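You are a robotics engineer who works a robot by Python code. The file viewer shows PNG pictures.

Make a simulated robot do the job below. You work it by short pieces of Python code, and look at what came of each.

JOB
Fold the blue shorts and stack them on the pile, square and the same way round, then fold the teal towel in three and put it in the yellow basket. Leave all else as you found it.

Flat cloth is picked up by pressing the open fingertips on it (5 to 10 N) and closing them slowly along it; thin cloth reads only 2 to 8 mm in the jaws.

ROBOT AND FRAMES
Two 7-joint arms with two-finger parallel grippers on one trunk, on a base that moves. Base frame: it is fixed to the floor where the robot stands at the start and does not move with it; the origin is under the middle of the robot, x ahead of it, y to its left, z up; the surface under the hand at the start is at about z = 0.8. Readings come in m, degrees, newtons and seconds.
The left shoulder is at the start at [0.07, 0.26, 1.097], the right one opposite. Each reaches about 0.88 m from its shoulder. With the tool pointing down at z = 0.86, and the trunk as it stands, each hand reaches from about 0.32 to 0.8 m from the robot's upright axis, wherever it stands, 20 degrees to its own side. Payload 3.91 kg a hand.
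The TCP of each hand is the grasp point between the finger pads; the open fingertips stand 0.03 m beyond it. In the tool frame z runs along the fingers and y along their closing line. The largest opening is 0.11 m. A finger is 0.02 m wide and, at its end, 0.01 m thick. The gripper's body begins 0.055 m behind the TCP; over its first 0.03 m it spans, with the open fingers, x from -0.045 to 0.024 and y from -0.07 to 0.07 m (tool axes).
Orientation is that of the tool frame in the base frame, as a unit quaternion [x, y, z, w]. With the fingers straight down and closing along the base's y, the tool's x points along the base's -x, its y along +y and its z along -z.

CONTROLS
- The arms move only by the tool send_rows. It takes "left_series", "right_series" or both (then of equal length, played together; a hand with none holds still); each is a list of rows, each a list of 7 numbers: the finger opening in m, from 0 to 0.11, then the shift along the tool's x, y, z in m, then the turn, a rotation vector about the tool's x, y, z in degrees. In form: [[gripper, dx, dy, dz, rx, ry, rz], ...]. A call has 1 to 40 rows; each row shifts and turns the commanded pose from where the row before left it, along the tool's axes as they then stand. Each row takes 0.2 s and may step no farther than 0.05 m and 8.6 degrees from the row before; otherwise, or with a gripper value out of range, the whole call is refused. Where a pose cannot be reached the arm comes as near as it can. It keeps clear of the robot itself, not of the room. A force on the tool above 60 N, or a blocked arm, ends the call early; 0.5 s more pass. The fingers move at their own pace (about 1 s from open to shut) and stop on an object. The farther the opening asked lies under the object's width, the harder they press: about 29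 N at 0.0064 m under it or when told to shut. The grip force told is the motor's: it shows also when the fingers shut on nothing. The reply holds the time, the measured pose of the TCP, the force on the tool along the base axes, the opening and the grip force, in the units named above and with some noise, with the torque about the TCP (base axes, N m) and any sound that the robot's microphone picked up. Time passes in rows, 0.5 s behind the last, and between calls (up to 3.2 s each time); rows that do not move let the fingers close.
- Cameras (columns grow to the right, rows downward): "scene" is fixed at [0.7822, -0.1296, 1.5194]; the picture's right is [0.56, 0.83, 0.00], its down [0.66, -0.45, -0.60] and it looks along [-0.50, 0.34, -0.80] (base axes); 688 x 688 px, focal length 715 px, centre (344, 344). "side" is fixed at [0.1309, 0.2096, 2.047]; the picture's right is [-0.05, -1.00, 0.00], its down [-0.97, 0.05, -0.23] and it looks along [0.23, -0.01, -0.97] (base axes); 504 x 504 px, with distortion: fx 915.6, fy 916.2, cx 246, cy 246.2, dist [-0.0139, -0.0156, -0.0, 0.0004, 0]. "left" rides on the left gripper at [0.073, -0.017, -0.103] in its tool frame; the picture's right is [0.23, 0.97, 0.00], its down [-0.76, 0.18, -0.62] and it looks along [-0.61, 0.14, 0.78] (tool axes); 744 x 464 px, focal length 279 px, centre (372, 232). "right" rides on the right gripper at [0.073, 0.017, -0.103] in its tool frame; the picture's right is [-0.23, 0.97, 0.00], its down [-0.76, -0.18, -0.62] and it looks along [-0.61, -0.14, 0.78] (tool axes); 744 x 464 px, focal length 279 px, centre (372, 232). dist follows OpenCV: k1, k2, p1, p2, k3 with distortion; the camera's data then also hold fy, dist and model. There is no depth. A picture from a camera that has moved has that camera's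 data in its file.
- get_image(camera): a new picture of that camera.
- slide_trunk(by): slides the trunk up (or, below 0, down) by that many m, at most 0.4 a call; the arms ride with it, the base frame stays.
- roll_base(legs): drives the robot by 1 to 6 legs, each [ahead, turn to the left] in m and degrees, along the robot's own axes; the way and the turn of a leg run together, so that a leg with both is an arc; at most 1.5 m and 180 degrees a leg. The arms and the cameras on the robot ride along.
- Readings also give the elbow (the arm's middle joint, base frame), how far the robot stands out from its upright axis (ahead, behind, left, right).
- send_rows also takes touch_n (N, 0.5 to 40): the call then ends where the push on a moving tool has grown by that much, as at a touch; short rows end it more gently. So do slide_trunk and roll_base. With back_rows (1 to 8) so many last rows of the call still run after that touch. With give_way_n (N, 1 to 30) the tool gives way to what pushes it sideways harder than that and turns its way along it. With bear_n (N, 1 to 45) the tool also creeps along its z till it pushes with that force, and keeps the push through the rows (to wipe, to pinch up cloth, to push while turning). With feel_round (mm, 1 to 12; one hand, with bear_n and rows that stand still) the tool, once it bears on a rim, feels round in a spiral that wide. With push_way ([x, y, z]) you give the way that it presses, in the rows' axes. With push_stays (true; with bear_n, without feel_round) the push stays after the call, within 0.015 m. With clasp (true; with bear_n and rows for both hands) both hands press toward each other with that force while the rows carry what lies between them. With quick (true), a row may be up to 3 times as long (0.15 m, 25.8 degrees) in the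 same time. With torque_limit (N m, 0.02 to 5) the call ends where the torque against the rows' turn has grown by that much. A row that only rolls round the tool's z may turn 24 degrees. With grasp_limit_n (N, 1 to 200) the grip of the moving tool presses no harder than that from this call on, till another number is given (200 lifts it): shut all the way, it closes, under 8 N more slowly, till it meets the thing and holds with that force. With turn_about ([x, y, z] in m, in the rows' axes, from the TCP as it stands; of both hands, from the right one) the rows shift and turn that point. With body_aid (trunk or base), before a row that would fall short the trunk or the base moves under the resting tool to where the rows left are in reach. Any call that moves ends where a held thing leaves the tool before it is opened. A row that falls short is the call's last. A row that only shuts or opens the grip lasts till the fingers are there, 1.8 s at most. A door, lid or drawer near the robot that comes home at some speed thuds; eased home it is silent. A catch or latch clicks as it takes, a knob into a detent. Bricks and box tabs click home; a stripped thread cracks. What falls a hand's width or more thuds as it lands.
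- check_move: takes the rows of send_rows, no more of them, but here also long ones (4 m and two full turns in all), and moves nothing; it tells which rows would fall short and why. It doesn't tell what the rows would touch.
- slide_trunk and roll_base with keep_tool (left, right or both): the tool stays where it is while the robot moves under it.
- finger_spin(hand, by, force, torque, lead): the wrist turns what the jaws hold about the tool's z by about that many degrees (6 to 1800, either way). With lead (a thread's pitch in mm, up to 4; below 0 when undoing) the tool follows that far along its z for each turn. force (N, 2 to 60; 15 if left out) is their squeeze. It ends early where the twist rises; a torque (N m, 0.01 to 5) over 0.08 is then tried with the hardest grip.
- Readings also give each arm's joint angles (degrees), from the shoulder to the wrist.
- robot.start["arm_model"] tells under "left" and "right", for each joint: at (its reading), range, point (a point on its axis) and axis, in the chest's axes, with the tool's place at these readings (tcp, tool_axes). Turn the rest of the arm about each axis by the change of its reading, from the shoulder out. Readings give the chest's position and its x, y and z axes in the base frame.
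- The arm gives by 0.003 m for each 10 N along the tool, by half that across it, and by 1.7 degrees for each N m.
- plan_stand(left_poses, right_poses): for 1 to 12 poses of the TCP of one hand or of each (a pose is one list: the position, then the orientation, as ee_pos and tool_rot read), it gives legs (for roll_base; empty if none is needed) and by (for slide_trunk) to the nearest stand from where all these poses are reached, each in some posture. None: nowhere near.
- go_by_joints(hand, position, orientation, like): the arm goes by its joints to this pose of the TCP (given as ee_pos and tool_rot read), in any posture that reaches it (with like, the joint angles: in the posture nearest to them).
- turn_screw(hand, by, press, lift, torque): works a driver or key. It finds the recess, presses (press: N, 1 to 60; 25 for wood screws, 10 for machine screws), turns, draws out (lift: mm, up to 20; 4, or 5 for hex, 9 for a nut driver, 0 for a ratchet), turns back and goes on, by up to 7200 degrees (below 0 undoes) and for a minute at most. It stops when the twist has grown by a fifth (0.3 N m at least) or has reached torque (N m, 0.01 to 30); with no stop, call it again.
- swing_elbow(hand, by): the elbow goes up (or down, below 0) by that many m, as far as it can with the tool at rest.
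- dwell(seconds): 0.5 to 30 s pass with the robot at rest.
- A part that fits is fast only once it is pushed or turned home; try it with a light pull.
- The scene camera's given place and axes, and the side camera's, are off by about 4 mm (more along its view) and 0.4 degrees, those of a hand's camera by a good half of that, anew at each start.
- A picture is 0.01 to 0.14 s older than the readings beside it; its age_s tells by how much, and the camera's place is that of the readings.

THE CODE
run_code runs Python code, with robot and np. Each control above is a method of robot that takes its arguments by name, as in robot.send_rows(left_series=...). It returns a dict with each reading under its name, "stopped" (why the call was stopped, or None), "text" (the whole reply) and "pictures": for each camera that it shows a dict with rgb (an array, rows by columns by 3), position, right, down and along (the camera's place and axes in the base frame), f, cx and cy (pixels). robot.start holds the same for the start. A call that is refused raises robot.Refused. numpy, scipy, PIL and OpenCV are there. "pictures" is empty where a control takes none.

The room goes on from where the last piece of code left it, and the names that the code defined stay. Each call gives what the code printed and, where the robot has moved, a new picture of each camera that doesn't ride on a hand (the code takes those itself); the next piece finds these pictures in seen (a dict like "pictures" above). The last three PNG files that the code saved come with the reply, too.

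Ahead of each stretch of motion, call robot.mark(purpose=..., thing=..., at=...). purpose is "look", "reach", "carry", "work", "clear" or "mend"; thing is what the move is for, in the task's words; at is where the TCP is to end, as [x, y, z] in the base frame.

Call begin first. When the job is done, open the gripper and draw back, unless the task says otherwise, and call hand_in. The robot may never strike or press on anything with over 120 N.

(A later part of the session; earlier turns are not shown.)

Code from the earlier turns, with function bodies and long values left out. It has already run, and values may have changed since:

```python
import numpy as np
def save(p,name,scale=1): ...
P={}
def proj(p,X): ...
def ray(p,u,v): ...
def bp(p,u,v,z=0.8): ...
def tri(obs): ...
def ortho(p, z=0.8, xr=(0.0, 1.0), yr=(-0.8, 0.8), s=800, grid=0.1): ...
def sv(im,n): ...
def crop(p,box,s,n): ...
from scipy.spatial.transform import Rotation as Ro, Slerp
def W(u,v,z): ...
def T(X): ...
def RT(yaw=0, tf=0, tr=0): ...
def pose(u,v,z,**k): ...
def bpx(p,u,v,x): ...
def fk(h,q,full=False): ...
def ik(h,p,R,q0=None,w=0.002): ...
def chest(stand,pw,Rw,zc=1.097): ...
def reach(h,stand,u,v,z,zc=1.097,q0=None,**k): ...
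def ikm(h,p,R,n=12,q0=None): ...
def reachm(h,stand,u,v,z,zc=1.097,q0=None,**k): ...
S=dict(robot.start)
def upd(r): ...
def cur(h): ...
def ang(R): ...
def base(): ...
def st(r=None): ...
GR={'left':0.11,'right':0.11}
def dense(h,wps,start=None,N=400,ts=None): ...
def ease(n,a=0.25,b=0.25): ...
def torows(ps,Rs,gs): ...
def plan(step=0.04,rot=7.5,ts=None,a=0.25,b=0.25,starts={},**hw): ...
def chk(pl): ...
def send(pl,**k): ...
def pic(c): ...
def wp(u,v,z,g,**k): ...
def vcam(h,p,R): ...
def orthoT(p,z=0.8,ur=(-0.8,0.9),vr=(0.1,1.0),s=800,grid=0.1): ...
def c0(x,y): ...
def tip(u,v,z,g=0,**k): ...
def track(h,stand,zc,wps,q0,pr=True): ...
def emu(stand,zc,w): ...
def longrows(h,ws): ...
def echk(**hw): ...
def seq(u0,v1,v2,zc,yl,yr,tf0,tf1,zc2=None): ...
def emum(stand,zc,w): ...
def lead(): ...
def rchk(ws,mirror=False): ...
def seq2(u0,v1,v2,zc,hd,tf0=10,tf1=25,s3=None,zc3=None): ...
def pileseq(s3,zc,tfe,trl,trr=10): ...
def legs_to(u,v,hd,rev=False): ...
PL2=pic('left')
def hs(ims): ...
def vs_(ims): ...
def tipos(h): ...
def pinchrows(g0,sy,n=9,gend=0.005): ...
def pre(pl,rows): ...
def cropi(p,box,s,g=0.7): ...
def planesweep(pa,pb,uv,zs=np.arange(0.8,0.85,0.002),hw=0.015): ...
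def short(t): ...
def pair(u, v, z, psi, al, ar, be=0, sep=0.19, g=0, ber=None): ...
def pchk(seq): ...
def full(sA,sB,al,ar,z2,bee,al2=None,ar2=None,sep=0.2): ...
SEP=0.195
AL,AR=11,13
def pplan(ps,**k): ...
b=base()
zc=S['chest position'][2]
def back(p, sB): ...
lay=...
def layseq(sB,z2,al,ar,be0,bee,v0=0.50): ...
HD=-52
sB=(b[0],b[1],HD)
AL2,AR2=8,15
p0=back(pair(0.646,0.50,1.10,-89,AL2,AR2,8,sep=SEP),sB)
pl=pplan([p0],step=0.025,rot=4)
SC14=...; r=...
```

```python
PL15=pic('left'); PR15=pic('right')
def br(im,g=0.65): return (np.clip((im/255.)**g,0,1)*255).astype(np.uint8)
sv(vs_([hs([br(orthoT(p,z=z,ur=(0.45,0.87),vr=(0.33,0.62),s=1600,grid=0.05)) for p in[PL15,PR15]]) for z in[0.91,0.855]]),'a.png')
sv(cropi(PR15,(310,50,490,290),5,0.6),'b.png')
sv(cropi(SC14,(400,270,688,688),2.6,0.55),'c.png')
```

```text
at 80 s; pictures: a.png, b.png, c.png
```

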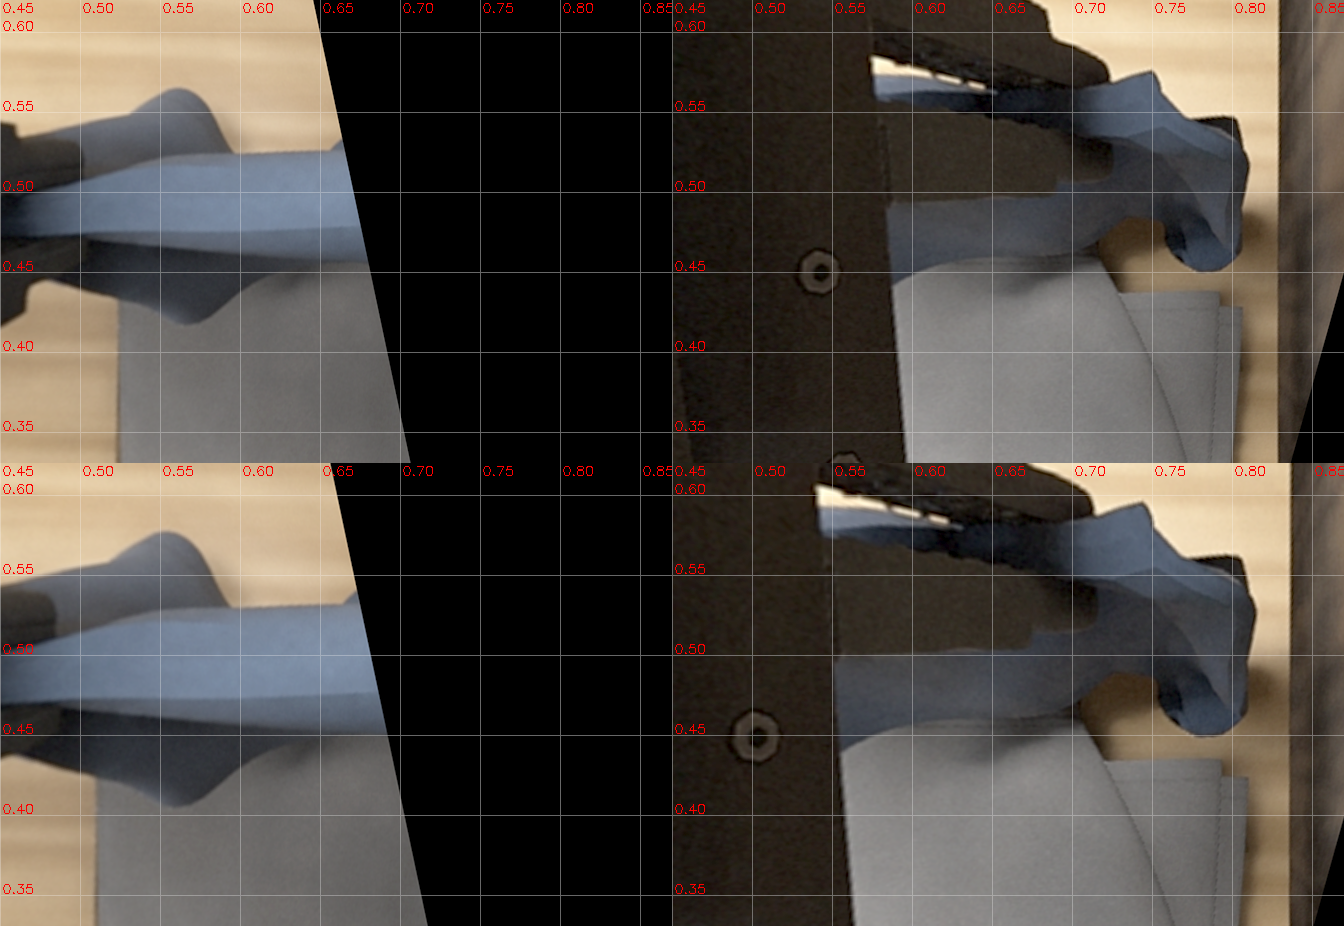

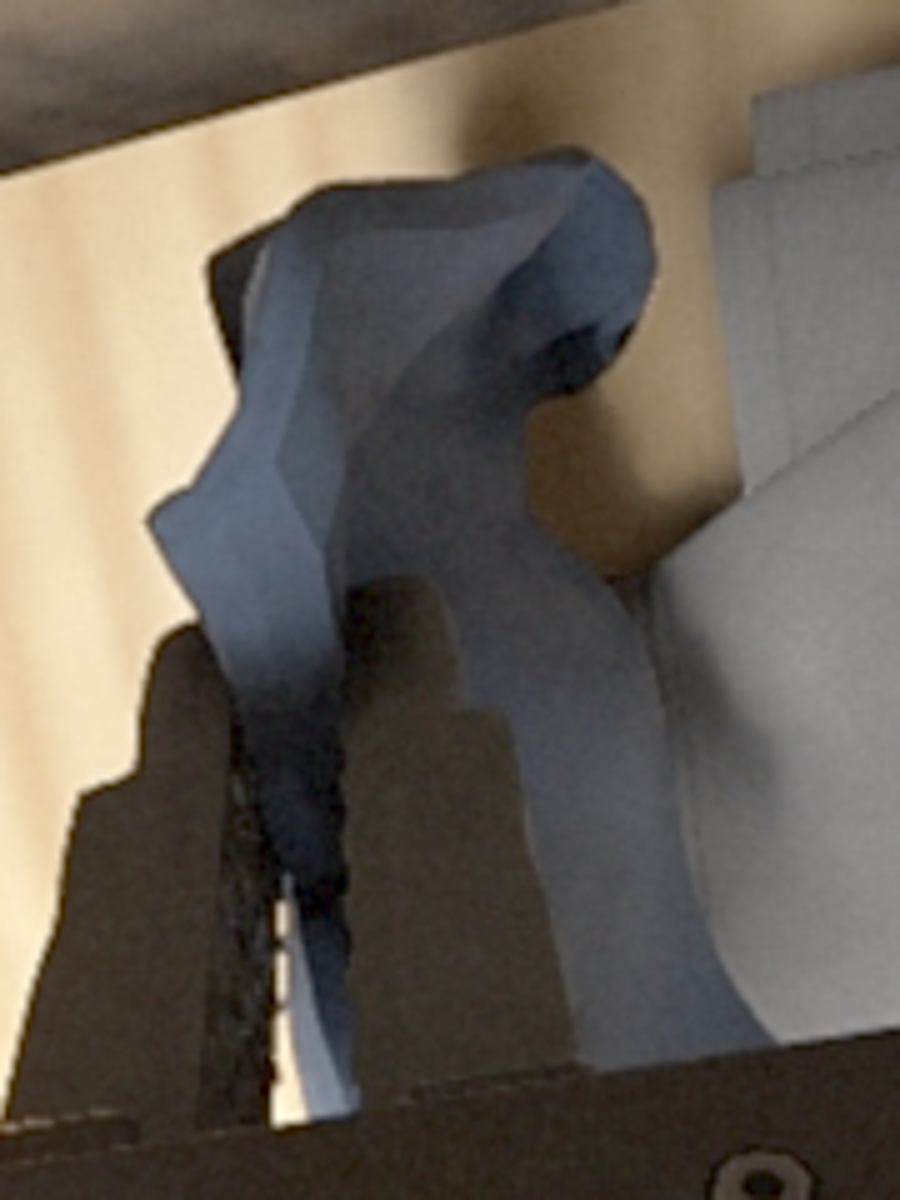

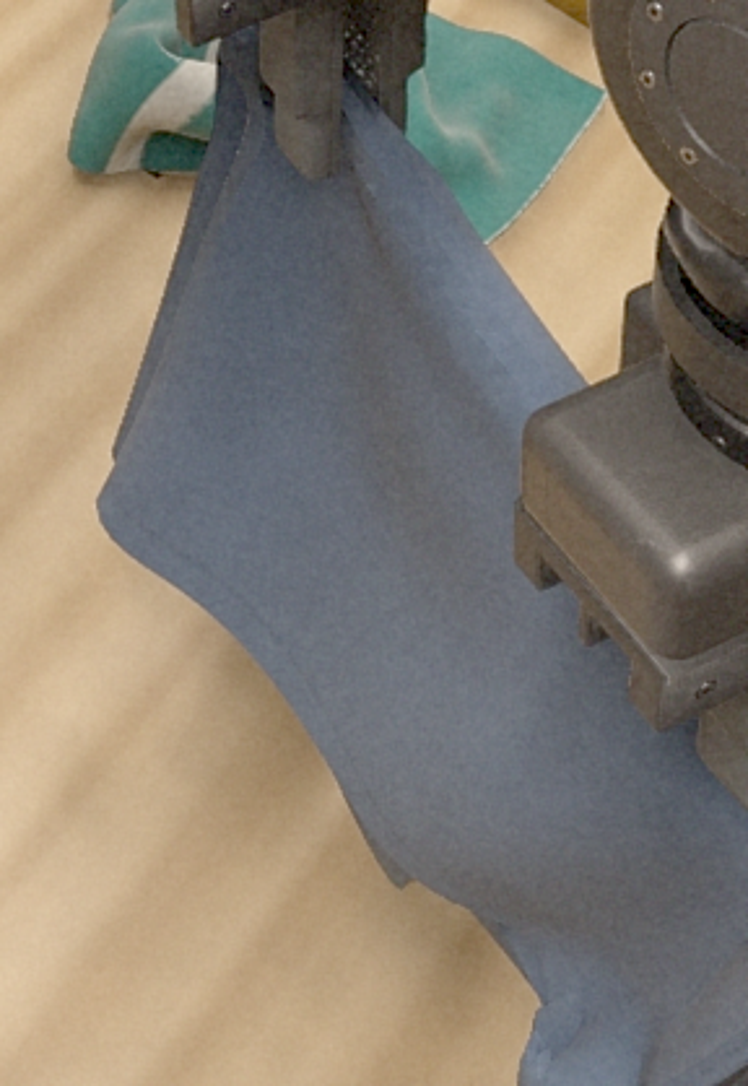

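```python
UM=0.647
for v0,be in[(0.517,12),(0.505,11),(0.495,10)]:
    ks=[(v0,1.06,be),(v0,1.025,be),(0.47,1.003,be),(0.40,0.968,10),(0.32,0.905,10),(0.26,0.852,10)]
    ps=[pair(UM,v,z,-89,AL2,AR2,bb,sep=SEP) for v,z,bb in ks]
    pl=pplan(ps,step=0.018,a=0.1,b=0.2); r=chk(pl)
    if 'every row' in r['text']:
        robot.mark(purpose='carry',thing='blue shorts, lay on the pile',at=list(ps[-1][1][0]))
        r=send(pl); st(r); print(tipos('left'),tipos('right'))
        PL16=pic('left'); PR16=pic('right'); sv(vs_([cropi(PL16,(0,0,744,400),1.5),cropi(PR16,(0,0,744,400),1.5)]),'a.png')
        sv(hs([br(orthoT(p,z=0.838,ur=(0.45,0.87),vr=(0.17,0.6),s=1600,grid=0.05),0.8) for p in[PL16,PR16]]),'b.png')
        break
```

```text
30 rows: every row is in reach
stopped: None
left [0.5459 0.2532 0.8808] {'tf': 9.8, 'tr': 7.6, 'yaw': 89.7} w 0.0101 gf 25.2 F [0.7, 0.1, 0.5] q [98.4, -20.9, -115.6, 96.4, -69.1, -4.7, -10.1]
right [0.7368 0.2561 0.8808] {'tf': 10.3, 'tr': 14.6, 'yaw': 88.6} w 0.0091 gf 22.3 F [1.3, 0.5, 0.9] q [100.6, 22.3, -125.9, 104.0, -54.1, -15.6, 26.3]
base [  0.1712   0.0707 -52.8   ] chest z 1.2163 t 86.8
[0.54985895 0.25835442 0.85150865] [0.74433401 0.26142232 0.85226146]
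at 87 s; pictures: scene, side, a.png, b.png
```

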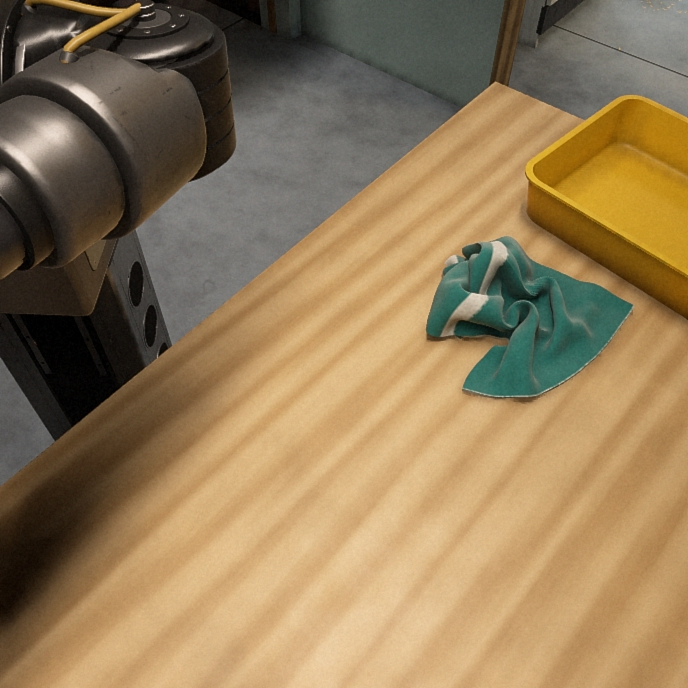

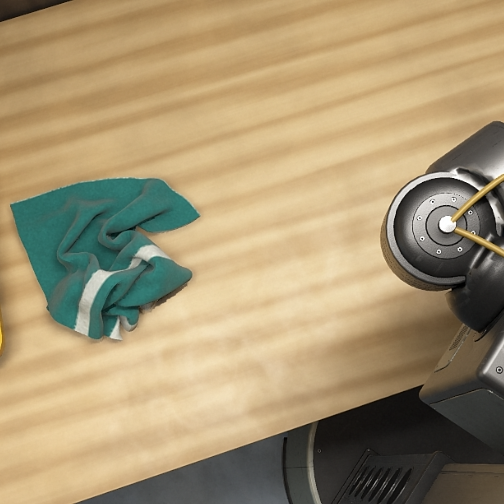

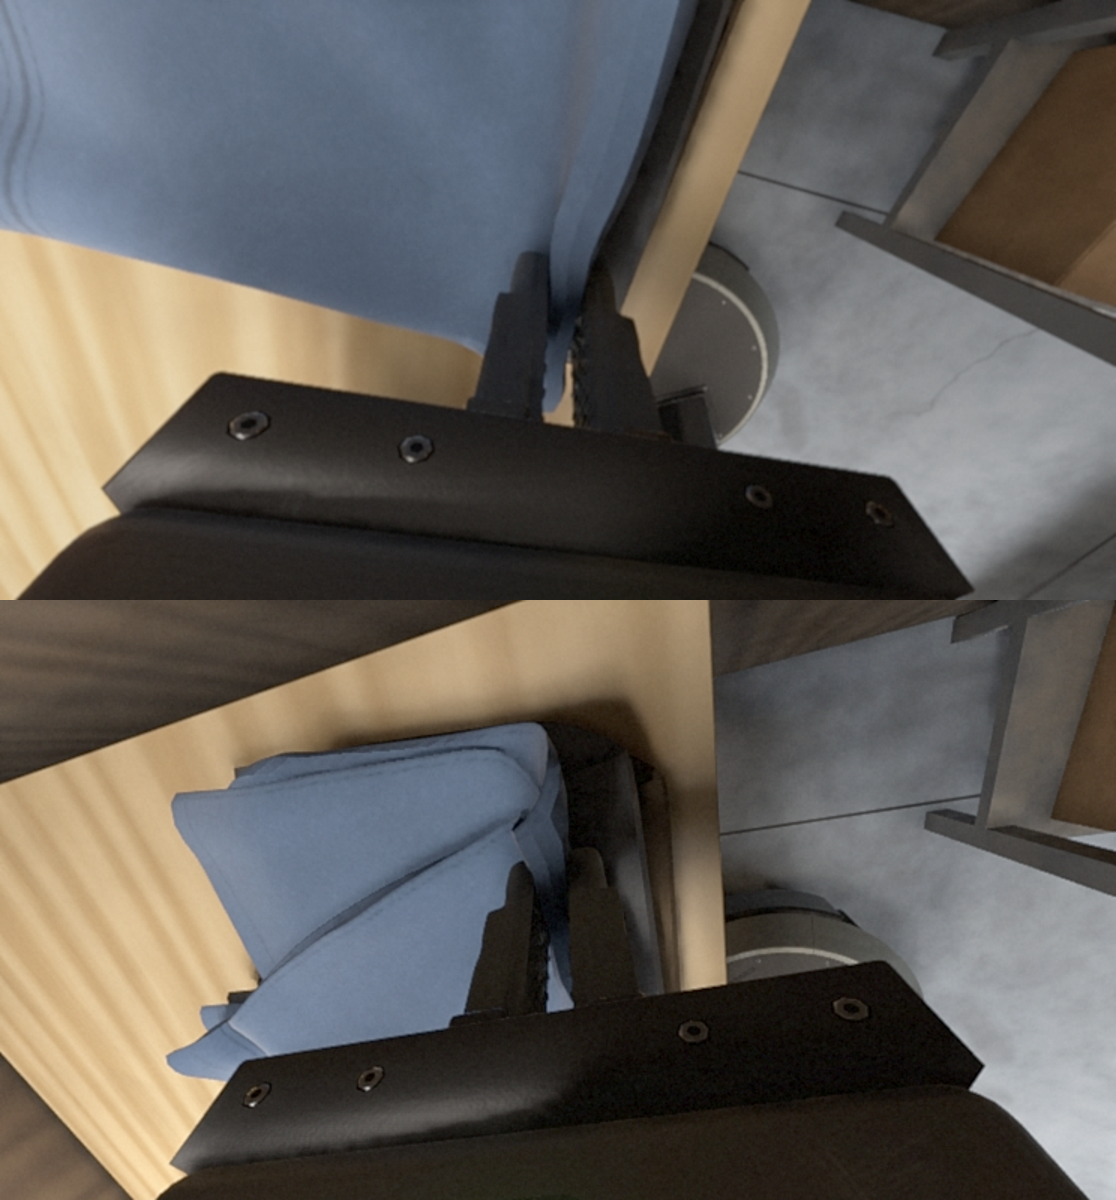

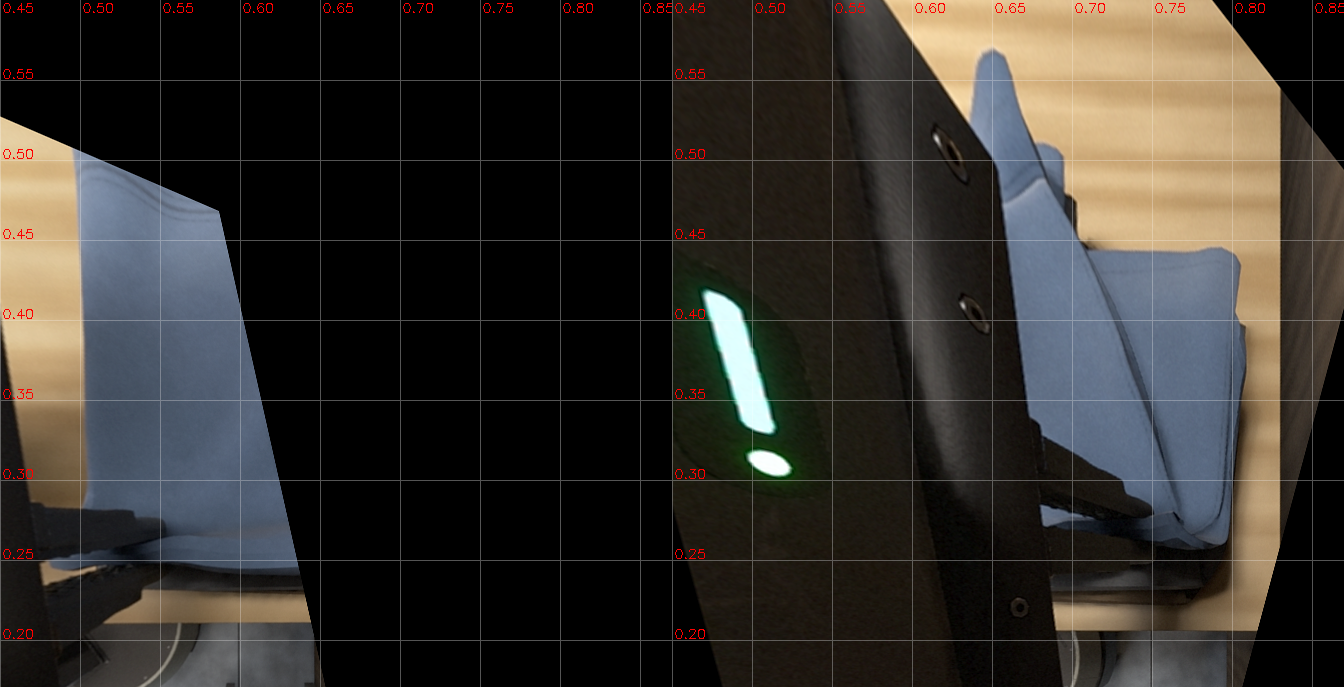

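```python
GR.update(left=0.03,right=0.03)
ks=[(0.24,0.853,6,0.03),(0.218,0.858,0,0.03),(0.218,0.885,-2,0.04),(0.27,0.97,0,0.07),(0.34,1.06,0,0.09)]
ps=[pair(UM,v,z,-89,AL2,AR2,bb,sep=SEP,g=g) for v,z,bb,g in ks]
pl=pre(pplan(ps,step=0.025,ts=[0,0.15,0.3,0.42,0.7,1],a=0.1),[[0.018,0,0,0,0,0,0],[0.03,0,0,0,0,0,0]]); r=chk(pl)
if 'every row' in r['text']:
    robot.mark(purpose='clear',thing='blue shorts',at=list(ps[-1][1][0]))
    r=send(pl); st(r); print(tipos('left'),tipos('right'))
    PL17=pic('left'); PR17=pic('right'); sv(vs_([cropi(PL17,(0,0,744,400),1.5),cropi(PR17,(0,0,744,400),1.5)]),'a.png')
    sv(hs([br(orthoT(p,z=0.842,ur=(0.45,0.87),vr=(0.17,0.6),s=1600,grid=0.05),0.8) for p in[PL17,PR17]]),'b.png')
else: GR.update(left=0,right=0)
```

```text
21 rows: every row is in reach
stopped: None
left [0.5445 0.3365 1.0904] {'tf': 0.3, 'tr': 8.3, 'yaw': 91.0} w 0.0902 gf 0.0 F [-0.1, 0.2, -0.2] q [119.0, 2.0, -99.9, 105.5, -70.3, 17.8, -20.4]
right [0.7368 0.3429 1.0887] {'tf': 0.0, 'tr': 15.3, 'yaw': 90.8} w 0.0888 gf 0.1 F [0.0, 0.0, 0.1] q [120.4, 4.6, -120.8, 81.2, -73.0, 19.8, 18.8]
base [  0.1712   0.0707 -52.8   ] chest z 1.2156 t 96.7
[0.54880805 0.33668708 1.06071493] [0.7447156  0.34294232 1.05976795]
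at 97 s; pictures: scene, side, a.png, b.png
```

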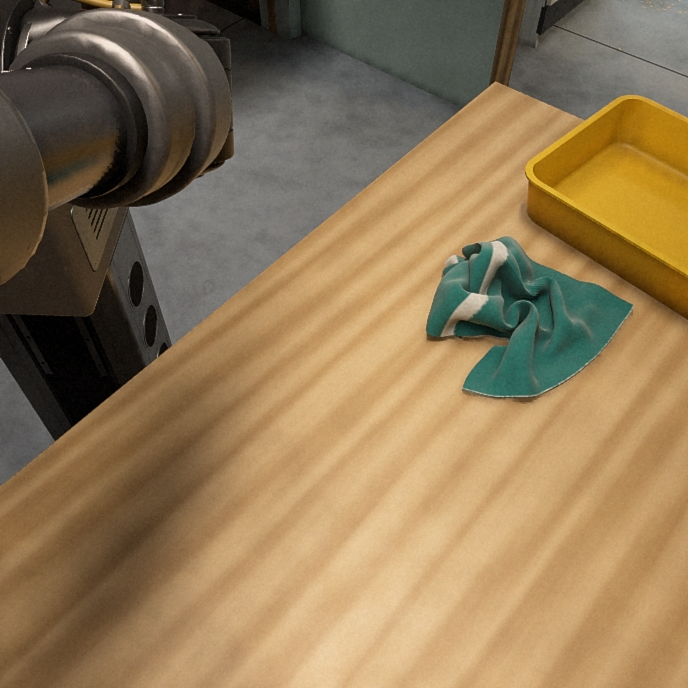

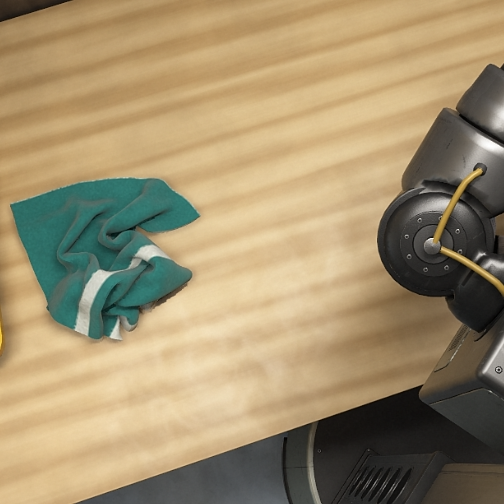

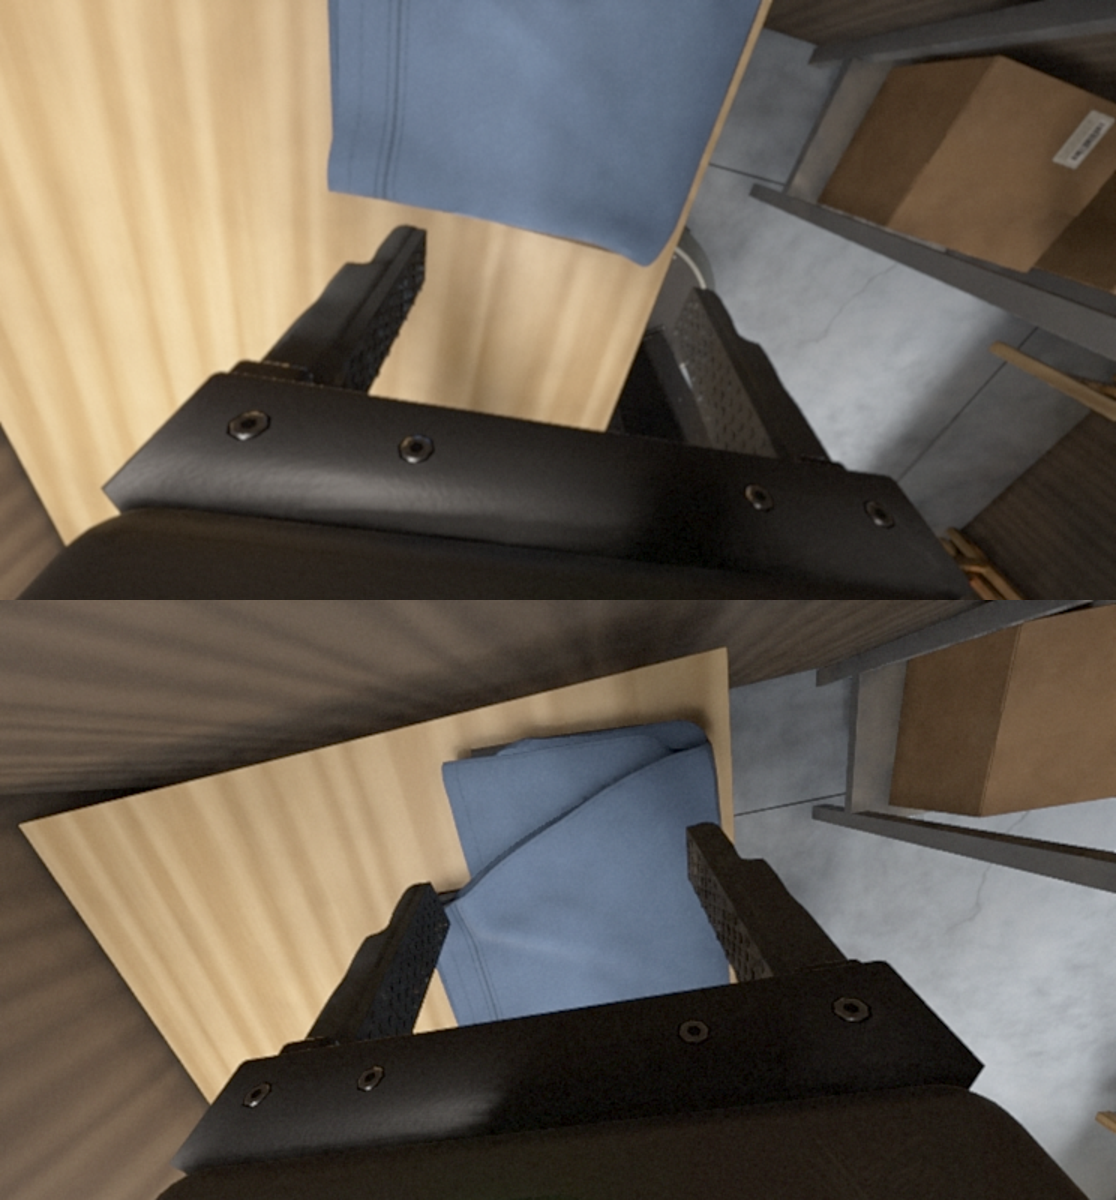

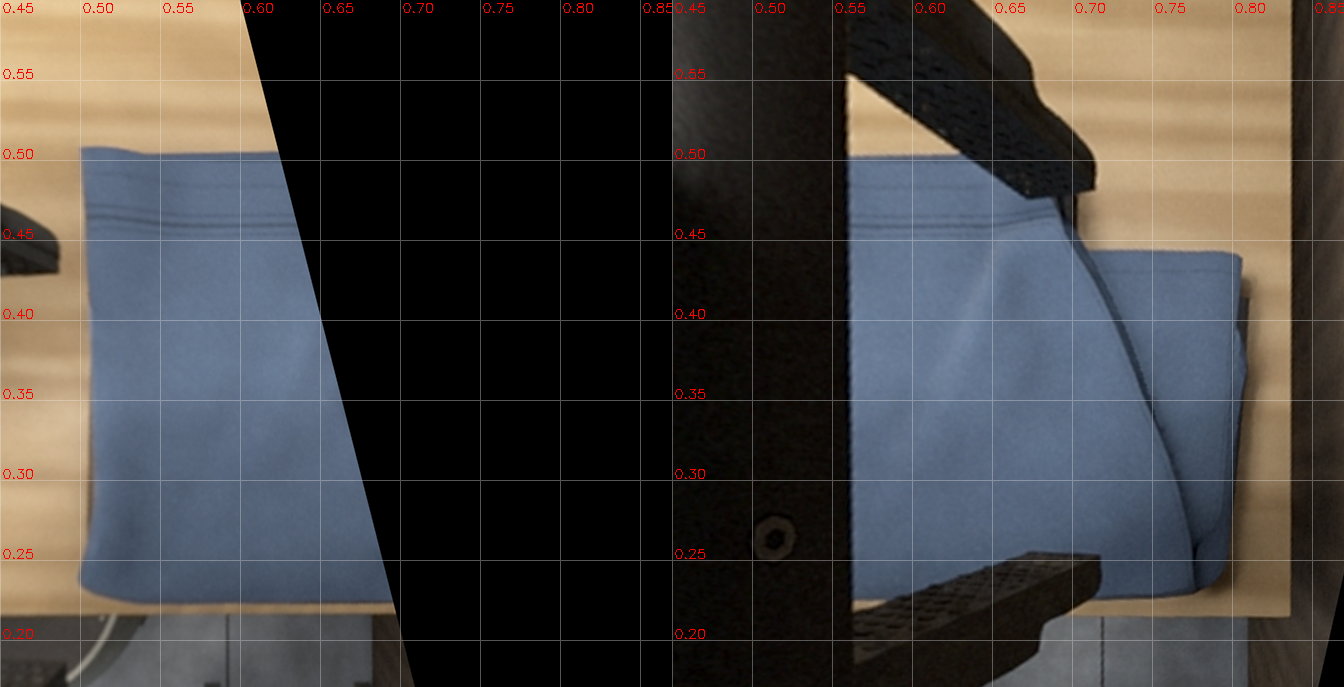

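```python
sc=seen['scene']; sd=seen['side']
for n,o in dict(C1=[(sc,632.5,305.5),(sd,10.5,204.5),(P['left'],571/1.5,266/1.5)],C2=[(sc,462,388.5),(sd,200,216),(P['left'],246/1.5,162/1.5)]).items():
    X,e=tri(o); print(n,np.round(T(X),4),e)
a=orthoT(sd,z=0.805,ur=(-0.45,-0.05),vr=(0.3,0.7),s=1700,grid=0.05); b_=orthoT(sc,z=0.805,ur=(-0.45,-0.05),vr=(0.3,0.7),s=1700,grid=0.05)
sv(hs([br(a,0.8),br(b_,0.8)]),'a.png')
sv(vs_([hs([orthoT(p,z=z,ur=(-0.75,-0.33),vr=(0.28,0.82),s=1000,grid=0.05) for p in[sc,P['left'],PL2]]) for z in[0.803,0.885]]),'b.png')
sv(vs_([cropi(PL2,(210,170,400,290),5,0.8),cropi(P['right'],(530,0,744,210),4.4,0.8)]),'c.png')
```

```text
C1 [-0.3682  0.6218  0.8062] [array([4. , 0.2]), array([-0. ,  3.4]), array([-2.5,  0.1])]
C2 [-0.1184  0.5232  0.8024] [array([2.4, 0.6]), array([0.8, 1.8]), array([-1.1,  0.2])]
at 97 s; pictures: a.png, b.png, c.png
```

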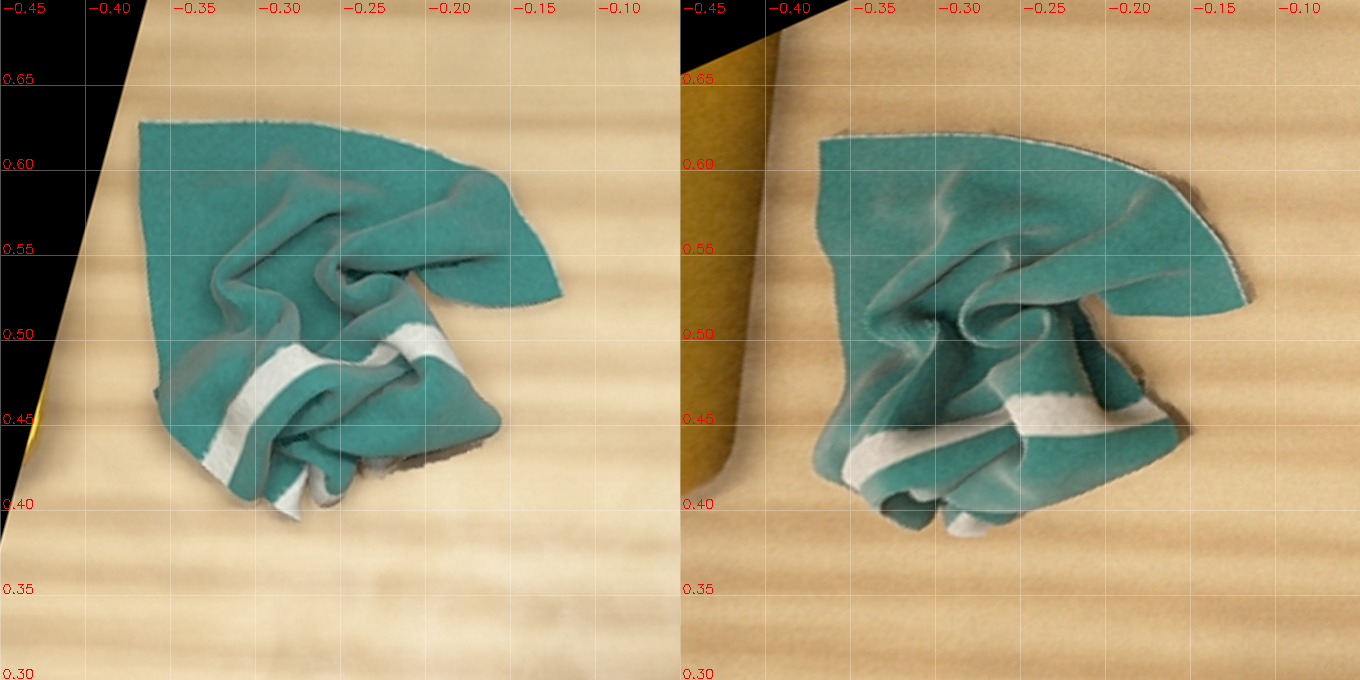

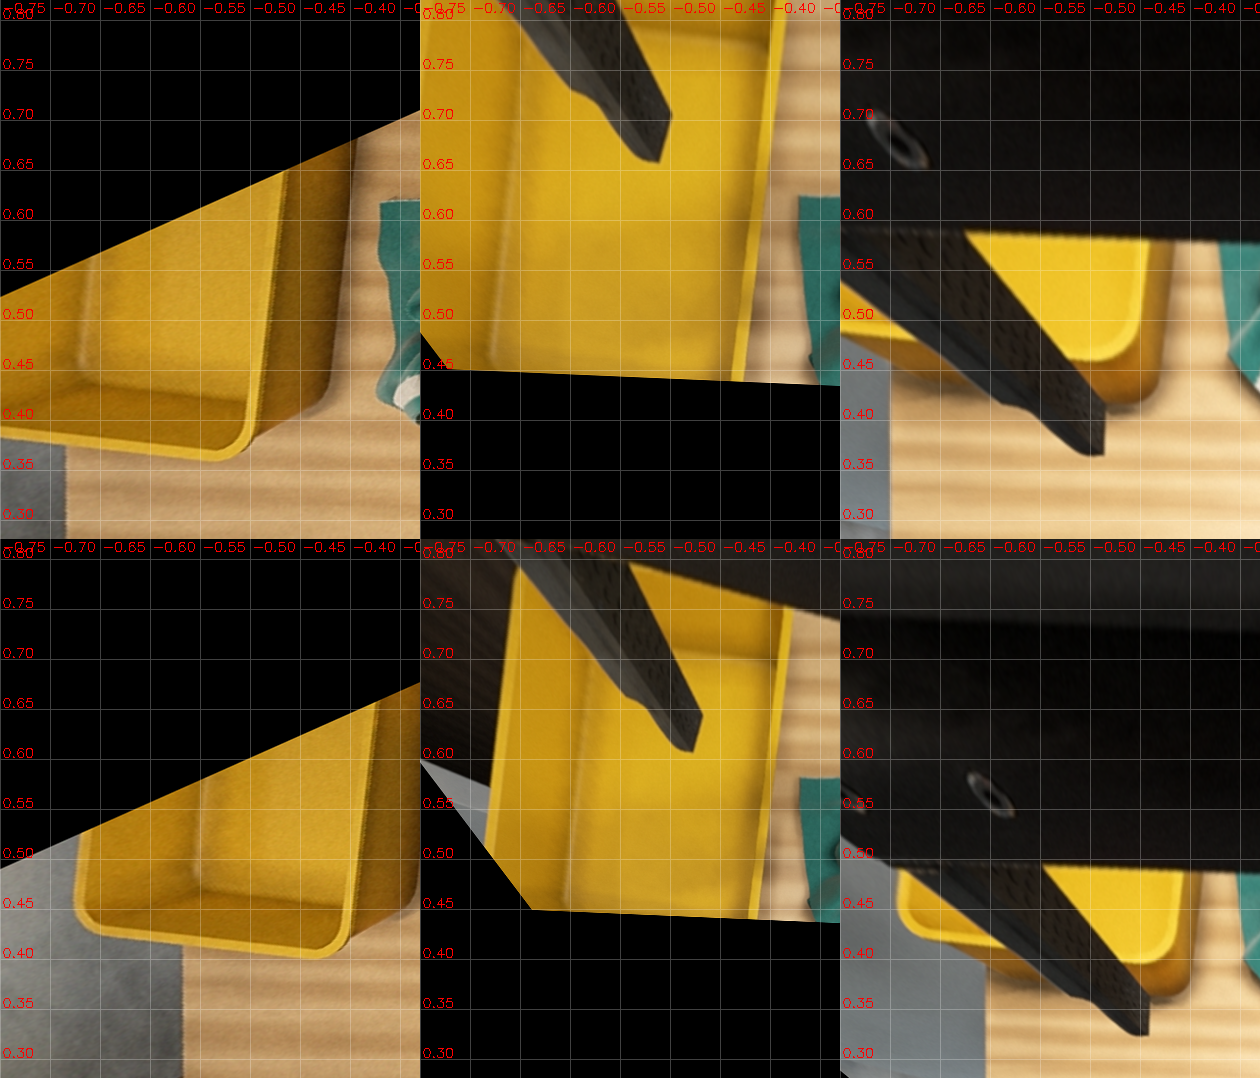

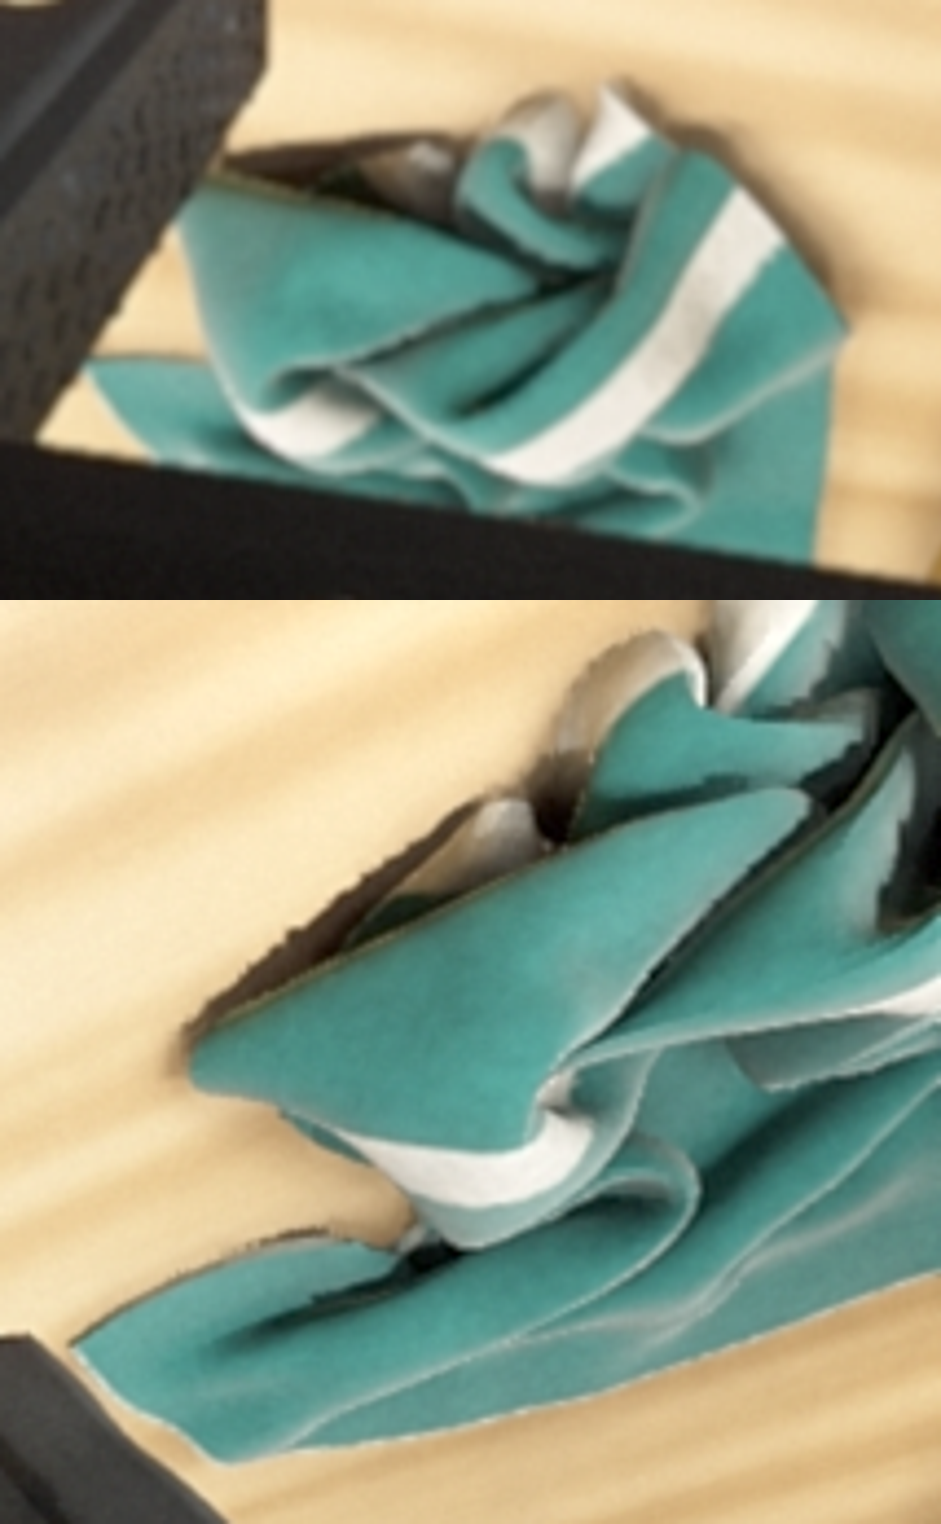

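```python
b=base(); zc=S['chest position'][2]
def standrev(d,hd): 
    a=np.radians(b[2]); return (b[0]+d*np.sin(a),b[1]-d*np.cos(a),hd)
def tw(u,v,z,tf,sep=0.27,yl=-270,yr=-90,g=0): return (tip(u-sep/2,v,z,g,yaw=yl,tf=tf),tip(u+sep/2,v,z,g,yaw=yr,tf=tf))
def tiltc(u,v,z,g,yaw,a):
    # tilt a about the closing axis
    R=RT(yaw=yaw)*Ro.from_rotvec([0,np.radians(a),0]); return (W(u,v,z)-0.03*R.as_matrix()[:,2],R,g)
print(ang(tiltc(0,0,0,0,-174,10)[1]),ang(tiltc(0,0,0,0,-270,10)[1]))
def tseq(sT,z2,yl,uc=-0.03,vs=0.78,tfs=40):
    g1=(tiltc(-0.35,0.587,0.9,0,yl,0),tiltc(-0.157,0.536,0.9,0,-174,-10)); g2=(tiltc(-0.35,0.587,0.803,0,yl,0),tiltc(-0.157,0.536,0.803,0,-174,-10))
    return [(sT,zc,g1),(sT,zc,g2),(sT,zc,tw(-0.19,0.57,0.98,5,0.255,yl,-110)),(sT,z2,tw(uc,0.66,1.2,25,yl=yl)),(sT,z2,tw(uc,vs,1.32,tfs,yl=yl)),(sT,z2,tw(uc,0.6,1.17,20,yl=yl)),(sT,z2,tw(uc,0.40,0.97,0,yl=yl)),(sT,z2,tw(uc,0.55,0.81,0,yl=yl))]
for d,hd in[(0.16,8),(0.2,5),(0.2,12)]:
  for yl in[-270,-90]:
    for z2 in[1.3,1.38]:
        sT=standrev(d,hd); print(np.round(sT,2),yl,z2,pchk(tseq(sT,z2,yl)))
```

```text
{'tf': np.float64(9.9), 'tr': np.float64(-1.0), 'yaw': np.float64(-174.0)} {'tf': np.float64(0.0), 'tr': np.float64(10.0), 'yaw': np.float64(90.0)}
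[ 0.04 -0.03  8.  ] -270 1.3 right hand would fall short: row 1, 2, 3 (row 1: joint 2 at its end ; short by 0.072 m and 10.0 degrees
[ 0.04 -0.03  8.  ] -270 1.38 right hand would fall short: row 1, 2, 3 (row 1: joint 2 at its end ; short by 0.072 m and 10.0 degrees
[ 0.04 -0.03  8.  ] -90 1.3 right hand would fall short: row 1, 2, 3 (row 1: joint 2 at its end ; short by 0.072 m and 10.0 degrees
[ 0.04 -0.03  8.  ] -90 1.38 right hand would fall short: row 1, 2, 3 (row 1: joint 2 at its end ; short by 0.072 m and 10.0 degrees
[ 0.01 -0.05  5.  ] -270 1.3 left hand would fall short: row 5 (row 5: joint 3 at its end ; short by 0.011 m and 1.0 degrees || right hand would fall short: row 1, 2, 3 (row 1: joint 2, 3 at its end ; short by 0.077 m and 12.0 degrees
[ 0.01 -0.05  5.  ] -270 1.38 right hand would fall short: row 1, 2, 3 (row 1: joint 2, 3 at its end ; short by 0.077 m and 12.0 degrees
[ 0.01 -0.05  5.  ] -90 1.3 left hand would fall short: row 5 (row 5: joint 3 at its end ; short by 0.011 m and 1.0 degrees || right hand would fall short: row 1, 2, 3 (row 1: joint 2, 3 at its end ; short by 0.078 m and 12.0 degrees
[ 0.01 -0.05  5.  ] -90 1.38 right hand would fall short: row 1, 2, 3 (row 1: joint 2, 3 at its end ; short by 0.078 m and 12.0 degrees
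[ 1.0e-02 -5.0e-02  1.2e+01] -270 1.3 left hand would fall short: row 5, 6 (row 5: joint 3 at its end ; short by 0.065 m and 6.0 degrees || right hand would fall short: row 1, 2, 3 (row 1: joint 2, 3 at its end ; short by 0.01 m and 2.0 degrees
[ 1.0e-02 -5.0e-02  1.2e+01] -270 1.38 left hand would fall short: row 5, 8 (row 5: joint 3 at its end ; short by 0.03 m and 3.0 degrees || right hand would fall short: row 1, 2, 3 (row 1: joint 2, 3 at its end ; short by 0.01 m and 2.0 degrees
[ 1.0e-02 -5.0e-02  1.2e+01] -90 1.3 left hand would fall short: row 5, 6 (row 5: joint 3 at its end ; short by 0.067 m and 6.0 degrees || right hand would fall short: row 1, 2, 3 (row 1: joint 2, 3 at its end ; short by 0.009 m and 2.0 degrees
[ 1.0e-02 -5.0e-02  1.2e+01] -90 1.38 left hand would fall short: row 5, 8 (row 5: joint 3 at its end ; short by 0.029 m and 2.0 degrees || right hand would fall short: row 1, 2, 3 (row 1: joint 2, 3 at its end ; short by 0.009 m and 2.0 degrees
at 97 s; pictures: scene, side
```

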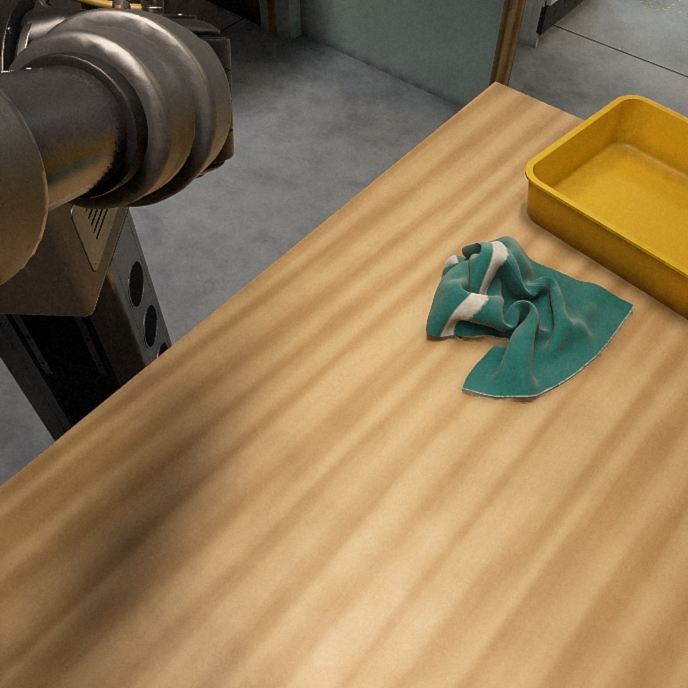

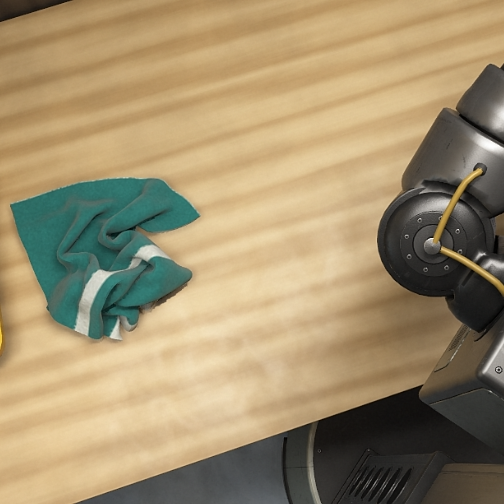

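```python
def loc(stand,lat,fwd,z,g=0,yaw=0,tf=0,tr=0):
    Rz=Ro.from_rotvec([0,0,np.radians(stand[2])]); R=Rz*RT(yaw=yaw,tf=tf,tr=tr)
    t=W(stand[0],stand[1],0)+Rz.apply(W(lat,fwd,z)); return (t-0.03*R.as_matrix()[:,2],R,g)
def toloc(stand,X):
    return T(Ro.from_rotvec([0,0,-np.radians(stand[2])]).apply(X-W(stand[0],stand[1],0)))
def tl(s,fwd,z,tf,sep=0.27,yl=-270,yr=-90,g=0,lat=0): return (loc(s,lat-sep/2,fwd,z,g,yl,tf),loc(s,lat+sep/2,fwd,z,g,yr,tf))
def tseq(sT,z2,yl,fs=0.80,tfs=40):
    g1=(tiltc(-0.35,0.587,0.9,0,yl,0),tiltc(-0.157,0.536,0.9,0,-174,12)); g2=(tiltc(-0.35,0.587,0.803,0,yl,0),tiltc(-0.157,0.536,0.803,0,-174,12))
    return [(sT,zc,g1),(sT,zc,g2),(sT,zc,tl(sT,0.63,0.98,10,0.255,yl,-110,lat=-0.05)),(sT,z2,tl(sT,0.68,1.2,25,yl=yl)),(sT,z2,tl(sT,fs,1.32,tfs,yl=yl)),(sT,z2,tl(sT,0.62,1.17,20,yl=yl)),(sT,z2,tl(sT,0.42,0.97,0,yl=yl)),(sT,z2,tl(sT,0.58,0.81,0,yl=yl)),
      (sT,z2,tl(sT,0.65,0.92,0,yl=-180,yr=-180)),(sT,z2,tl(sT,0.73,0.803,0,yl=-180,yr=-180)),(sT,z2,tl(sT,0.6,0.95,20,yl=-180,yr=-180)),(sT,z2,tl(sT,0.44,0.82,35,yl=-180,yr=-180))]
for d,hd in[(0.16,14),(0.19,12)]:
  for yl in[-270]:
    for z2 in[zc,1.3]:
        sT=standrev(d,hd); print(np.round(sT,2),yl,round(z2,2),pchk(tseq(sT,z2,yl)))
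```

```text
[ 0.04 -0.03 14.  ] -270 1.22 left hand would fall short: row 10 (row 10: joint 3 at its end ; short by 0.057 m and 0.0 degrees || right hand would fall short: row 10 (row 10: joint 3 at its end ; short by 0.056 m and 0.0 degrees
[ 0.04 -0.03 14.  ] -270 1.3 left hand would fall short: row 10, 11 (row 10: joint 3 at its end ; short by 0.081 m and 0.0 degrees || right hand would fall short: row 10, 11 (row 10: joint 3 at its end ; short by 0.079 m and 0.0 degrees
[ 0.02 -0.04 12.  ] -270 1.22 left hand would fall short: row 10 (row 10: joint 3 at its end ; short by 0.057 m and 0.0 degrees || right hand would fall short: row 10 (row 10: joint 3 at its end ; short by 0.055 m and 0.0 degrees
[ 0.02 -0.04 12.  ] -270 1.3 left hand would fall short: row 10, 11 (row 10: joint 3 at its end ; short by 0.08 m and 0.0 degrees || right hand would fall short: row 10, 11 (row 10: joint 3 at its end ; short by 0.079 m and 0.0 degrees
at 97 s; pictures: scene, side
```

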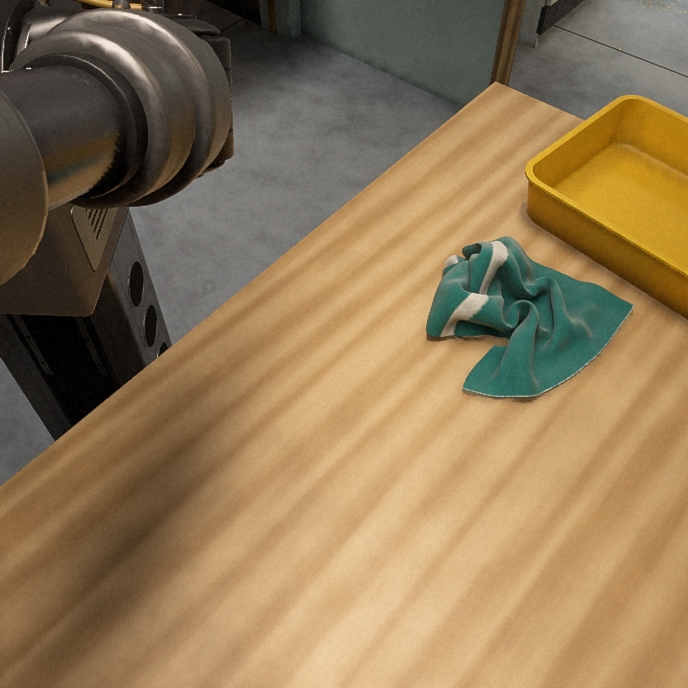

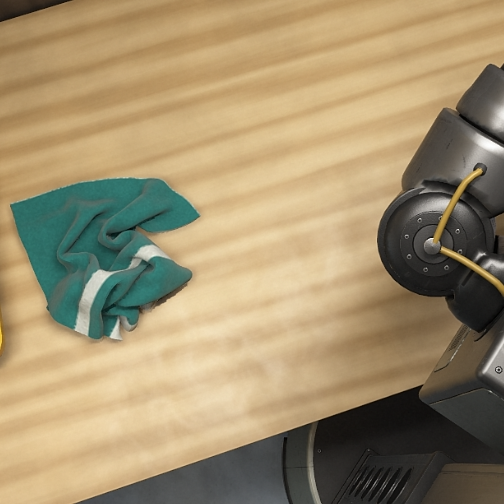

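```python
robot.mark(purpose='reach',thing='teal towel',at=list(W(-0.1,0.56,1.09)))
r=upd(robot.roll_base(legs=[[-0.17,0]])); st(r)
PL18=pic('left'); PR18=pic('right')
r=upd(robot.roll_base(legs=[[0,14-base()[2]]])); st(r)
PL19=pic('left'); PR19=pic('right')
sv(vs_([cropi(PL18,(0,0,744,400),1.5),cropi(PR18,(0,0,744,400),1.5)]),'a.png')
sv(vs_([cropi(PL19,(0,0,744,400),1.5),cropi(PR19,(0,0,744,400),1.5)]),'b.png')
sv(br(orthoT(PR18,z=0.842,ur=(0.45,0.87),vr=(0.17,0.6),s=1600,grid=0.05),0.8),'c.png')
```

```text
stopped: None
left [0.4103 0.235  1.0897] {'tf': 0.3, 'tr': 8.2, 'yaw': 91.0} w 0.0902 gf 0.0 F [0.2, -0.2, 0.0] q [119.0, 2.0, -99.9, 105.5, -70.3, 17.7, -20.4]
right [0.6028 0.2416 1.0881] {'tf': 0.1, 'tr': 15.2, 'yaw': 91.0} w 0.0888 gf 0.0 F [0.2, 0.0, -0.2] q [120.4, 4.7, -120.8, 81.3, -73.0, 19.7, 18.8]
base [ 4.06e-02 -2.93e-02 -5.25e+01] chest z 1.2156 t 98.8
stopped: None
left [-0.0424  0.42    1.0895] {'tf': 7.5, 'tr': 3.2, 'yaw': 155.8} w 0.0902 gf 0.0 F [0.0, 0.2, 0.1] q [118.9, 2.0, -99.9, 105.5, -70.3, 17.7, -20.4]
right [0.0343 0.597  1.0884] {'tf': 13.9, 'tr': 6.5, 'yaw': 155.6} w 0.0888 gf 0.0 F [-0.1, -0.1, 0.0] q [120.4, 4.7, -120.7, 81.3, -73.0, 19.7, 18.8]
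base [ 0.0363 -0.0297 12.    ] chest z 1.2156 t 102.2
at 102 s; pictures: scene, side, a.png, b.png, c.png
```

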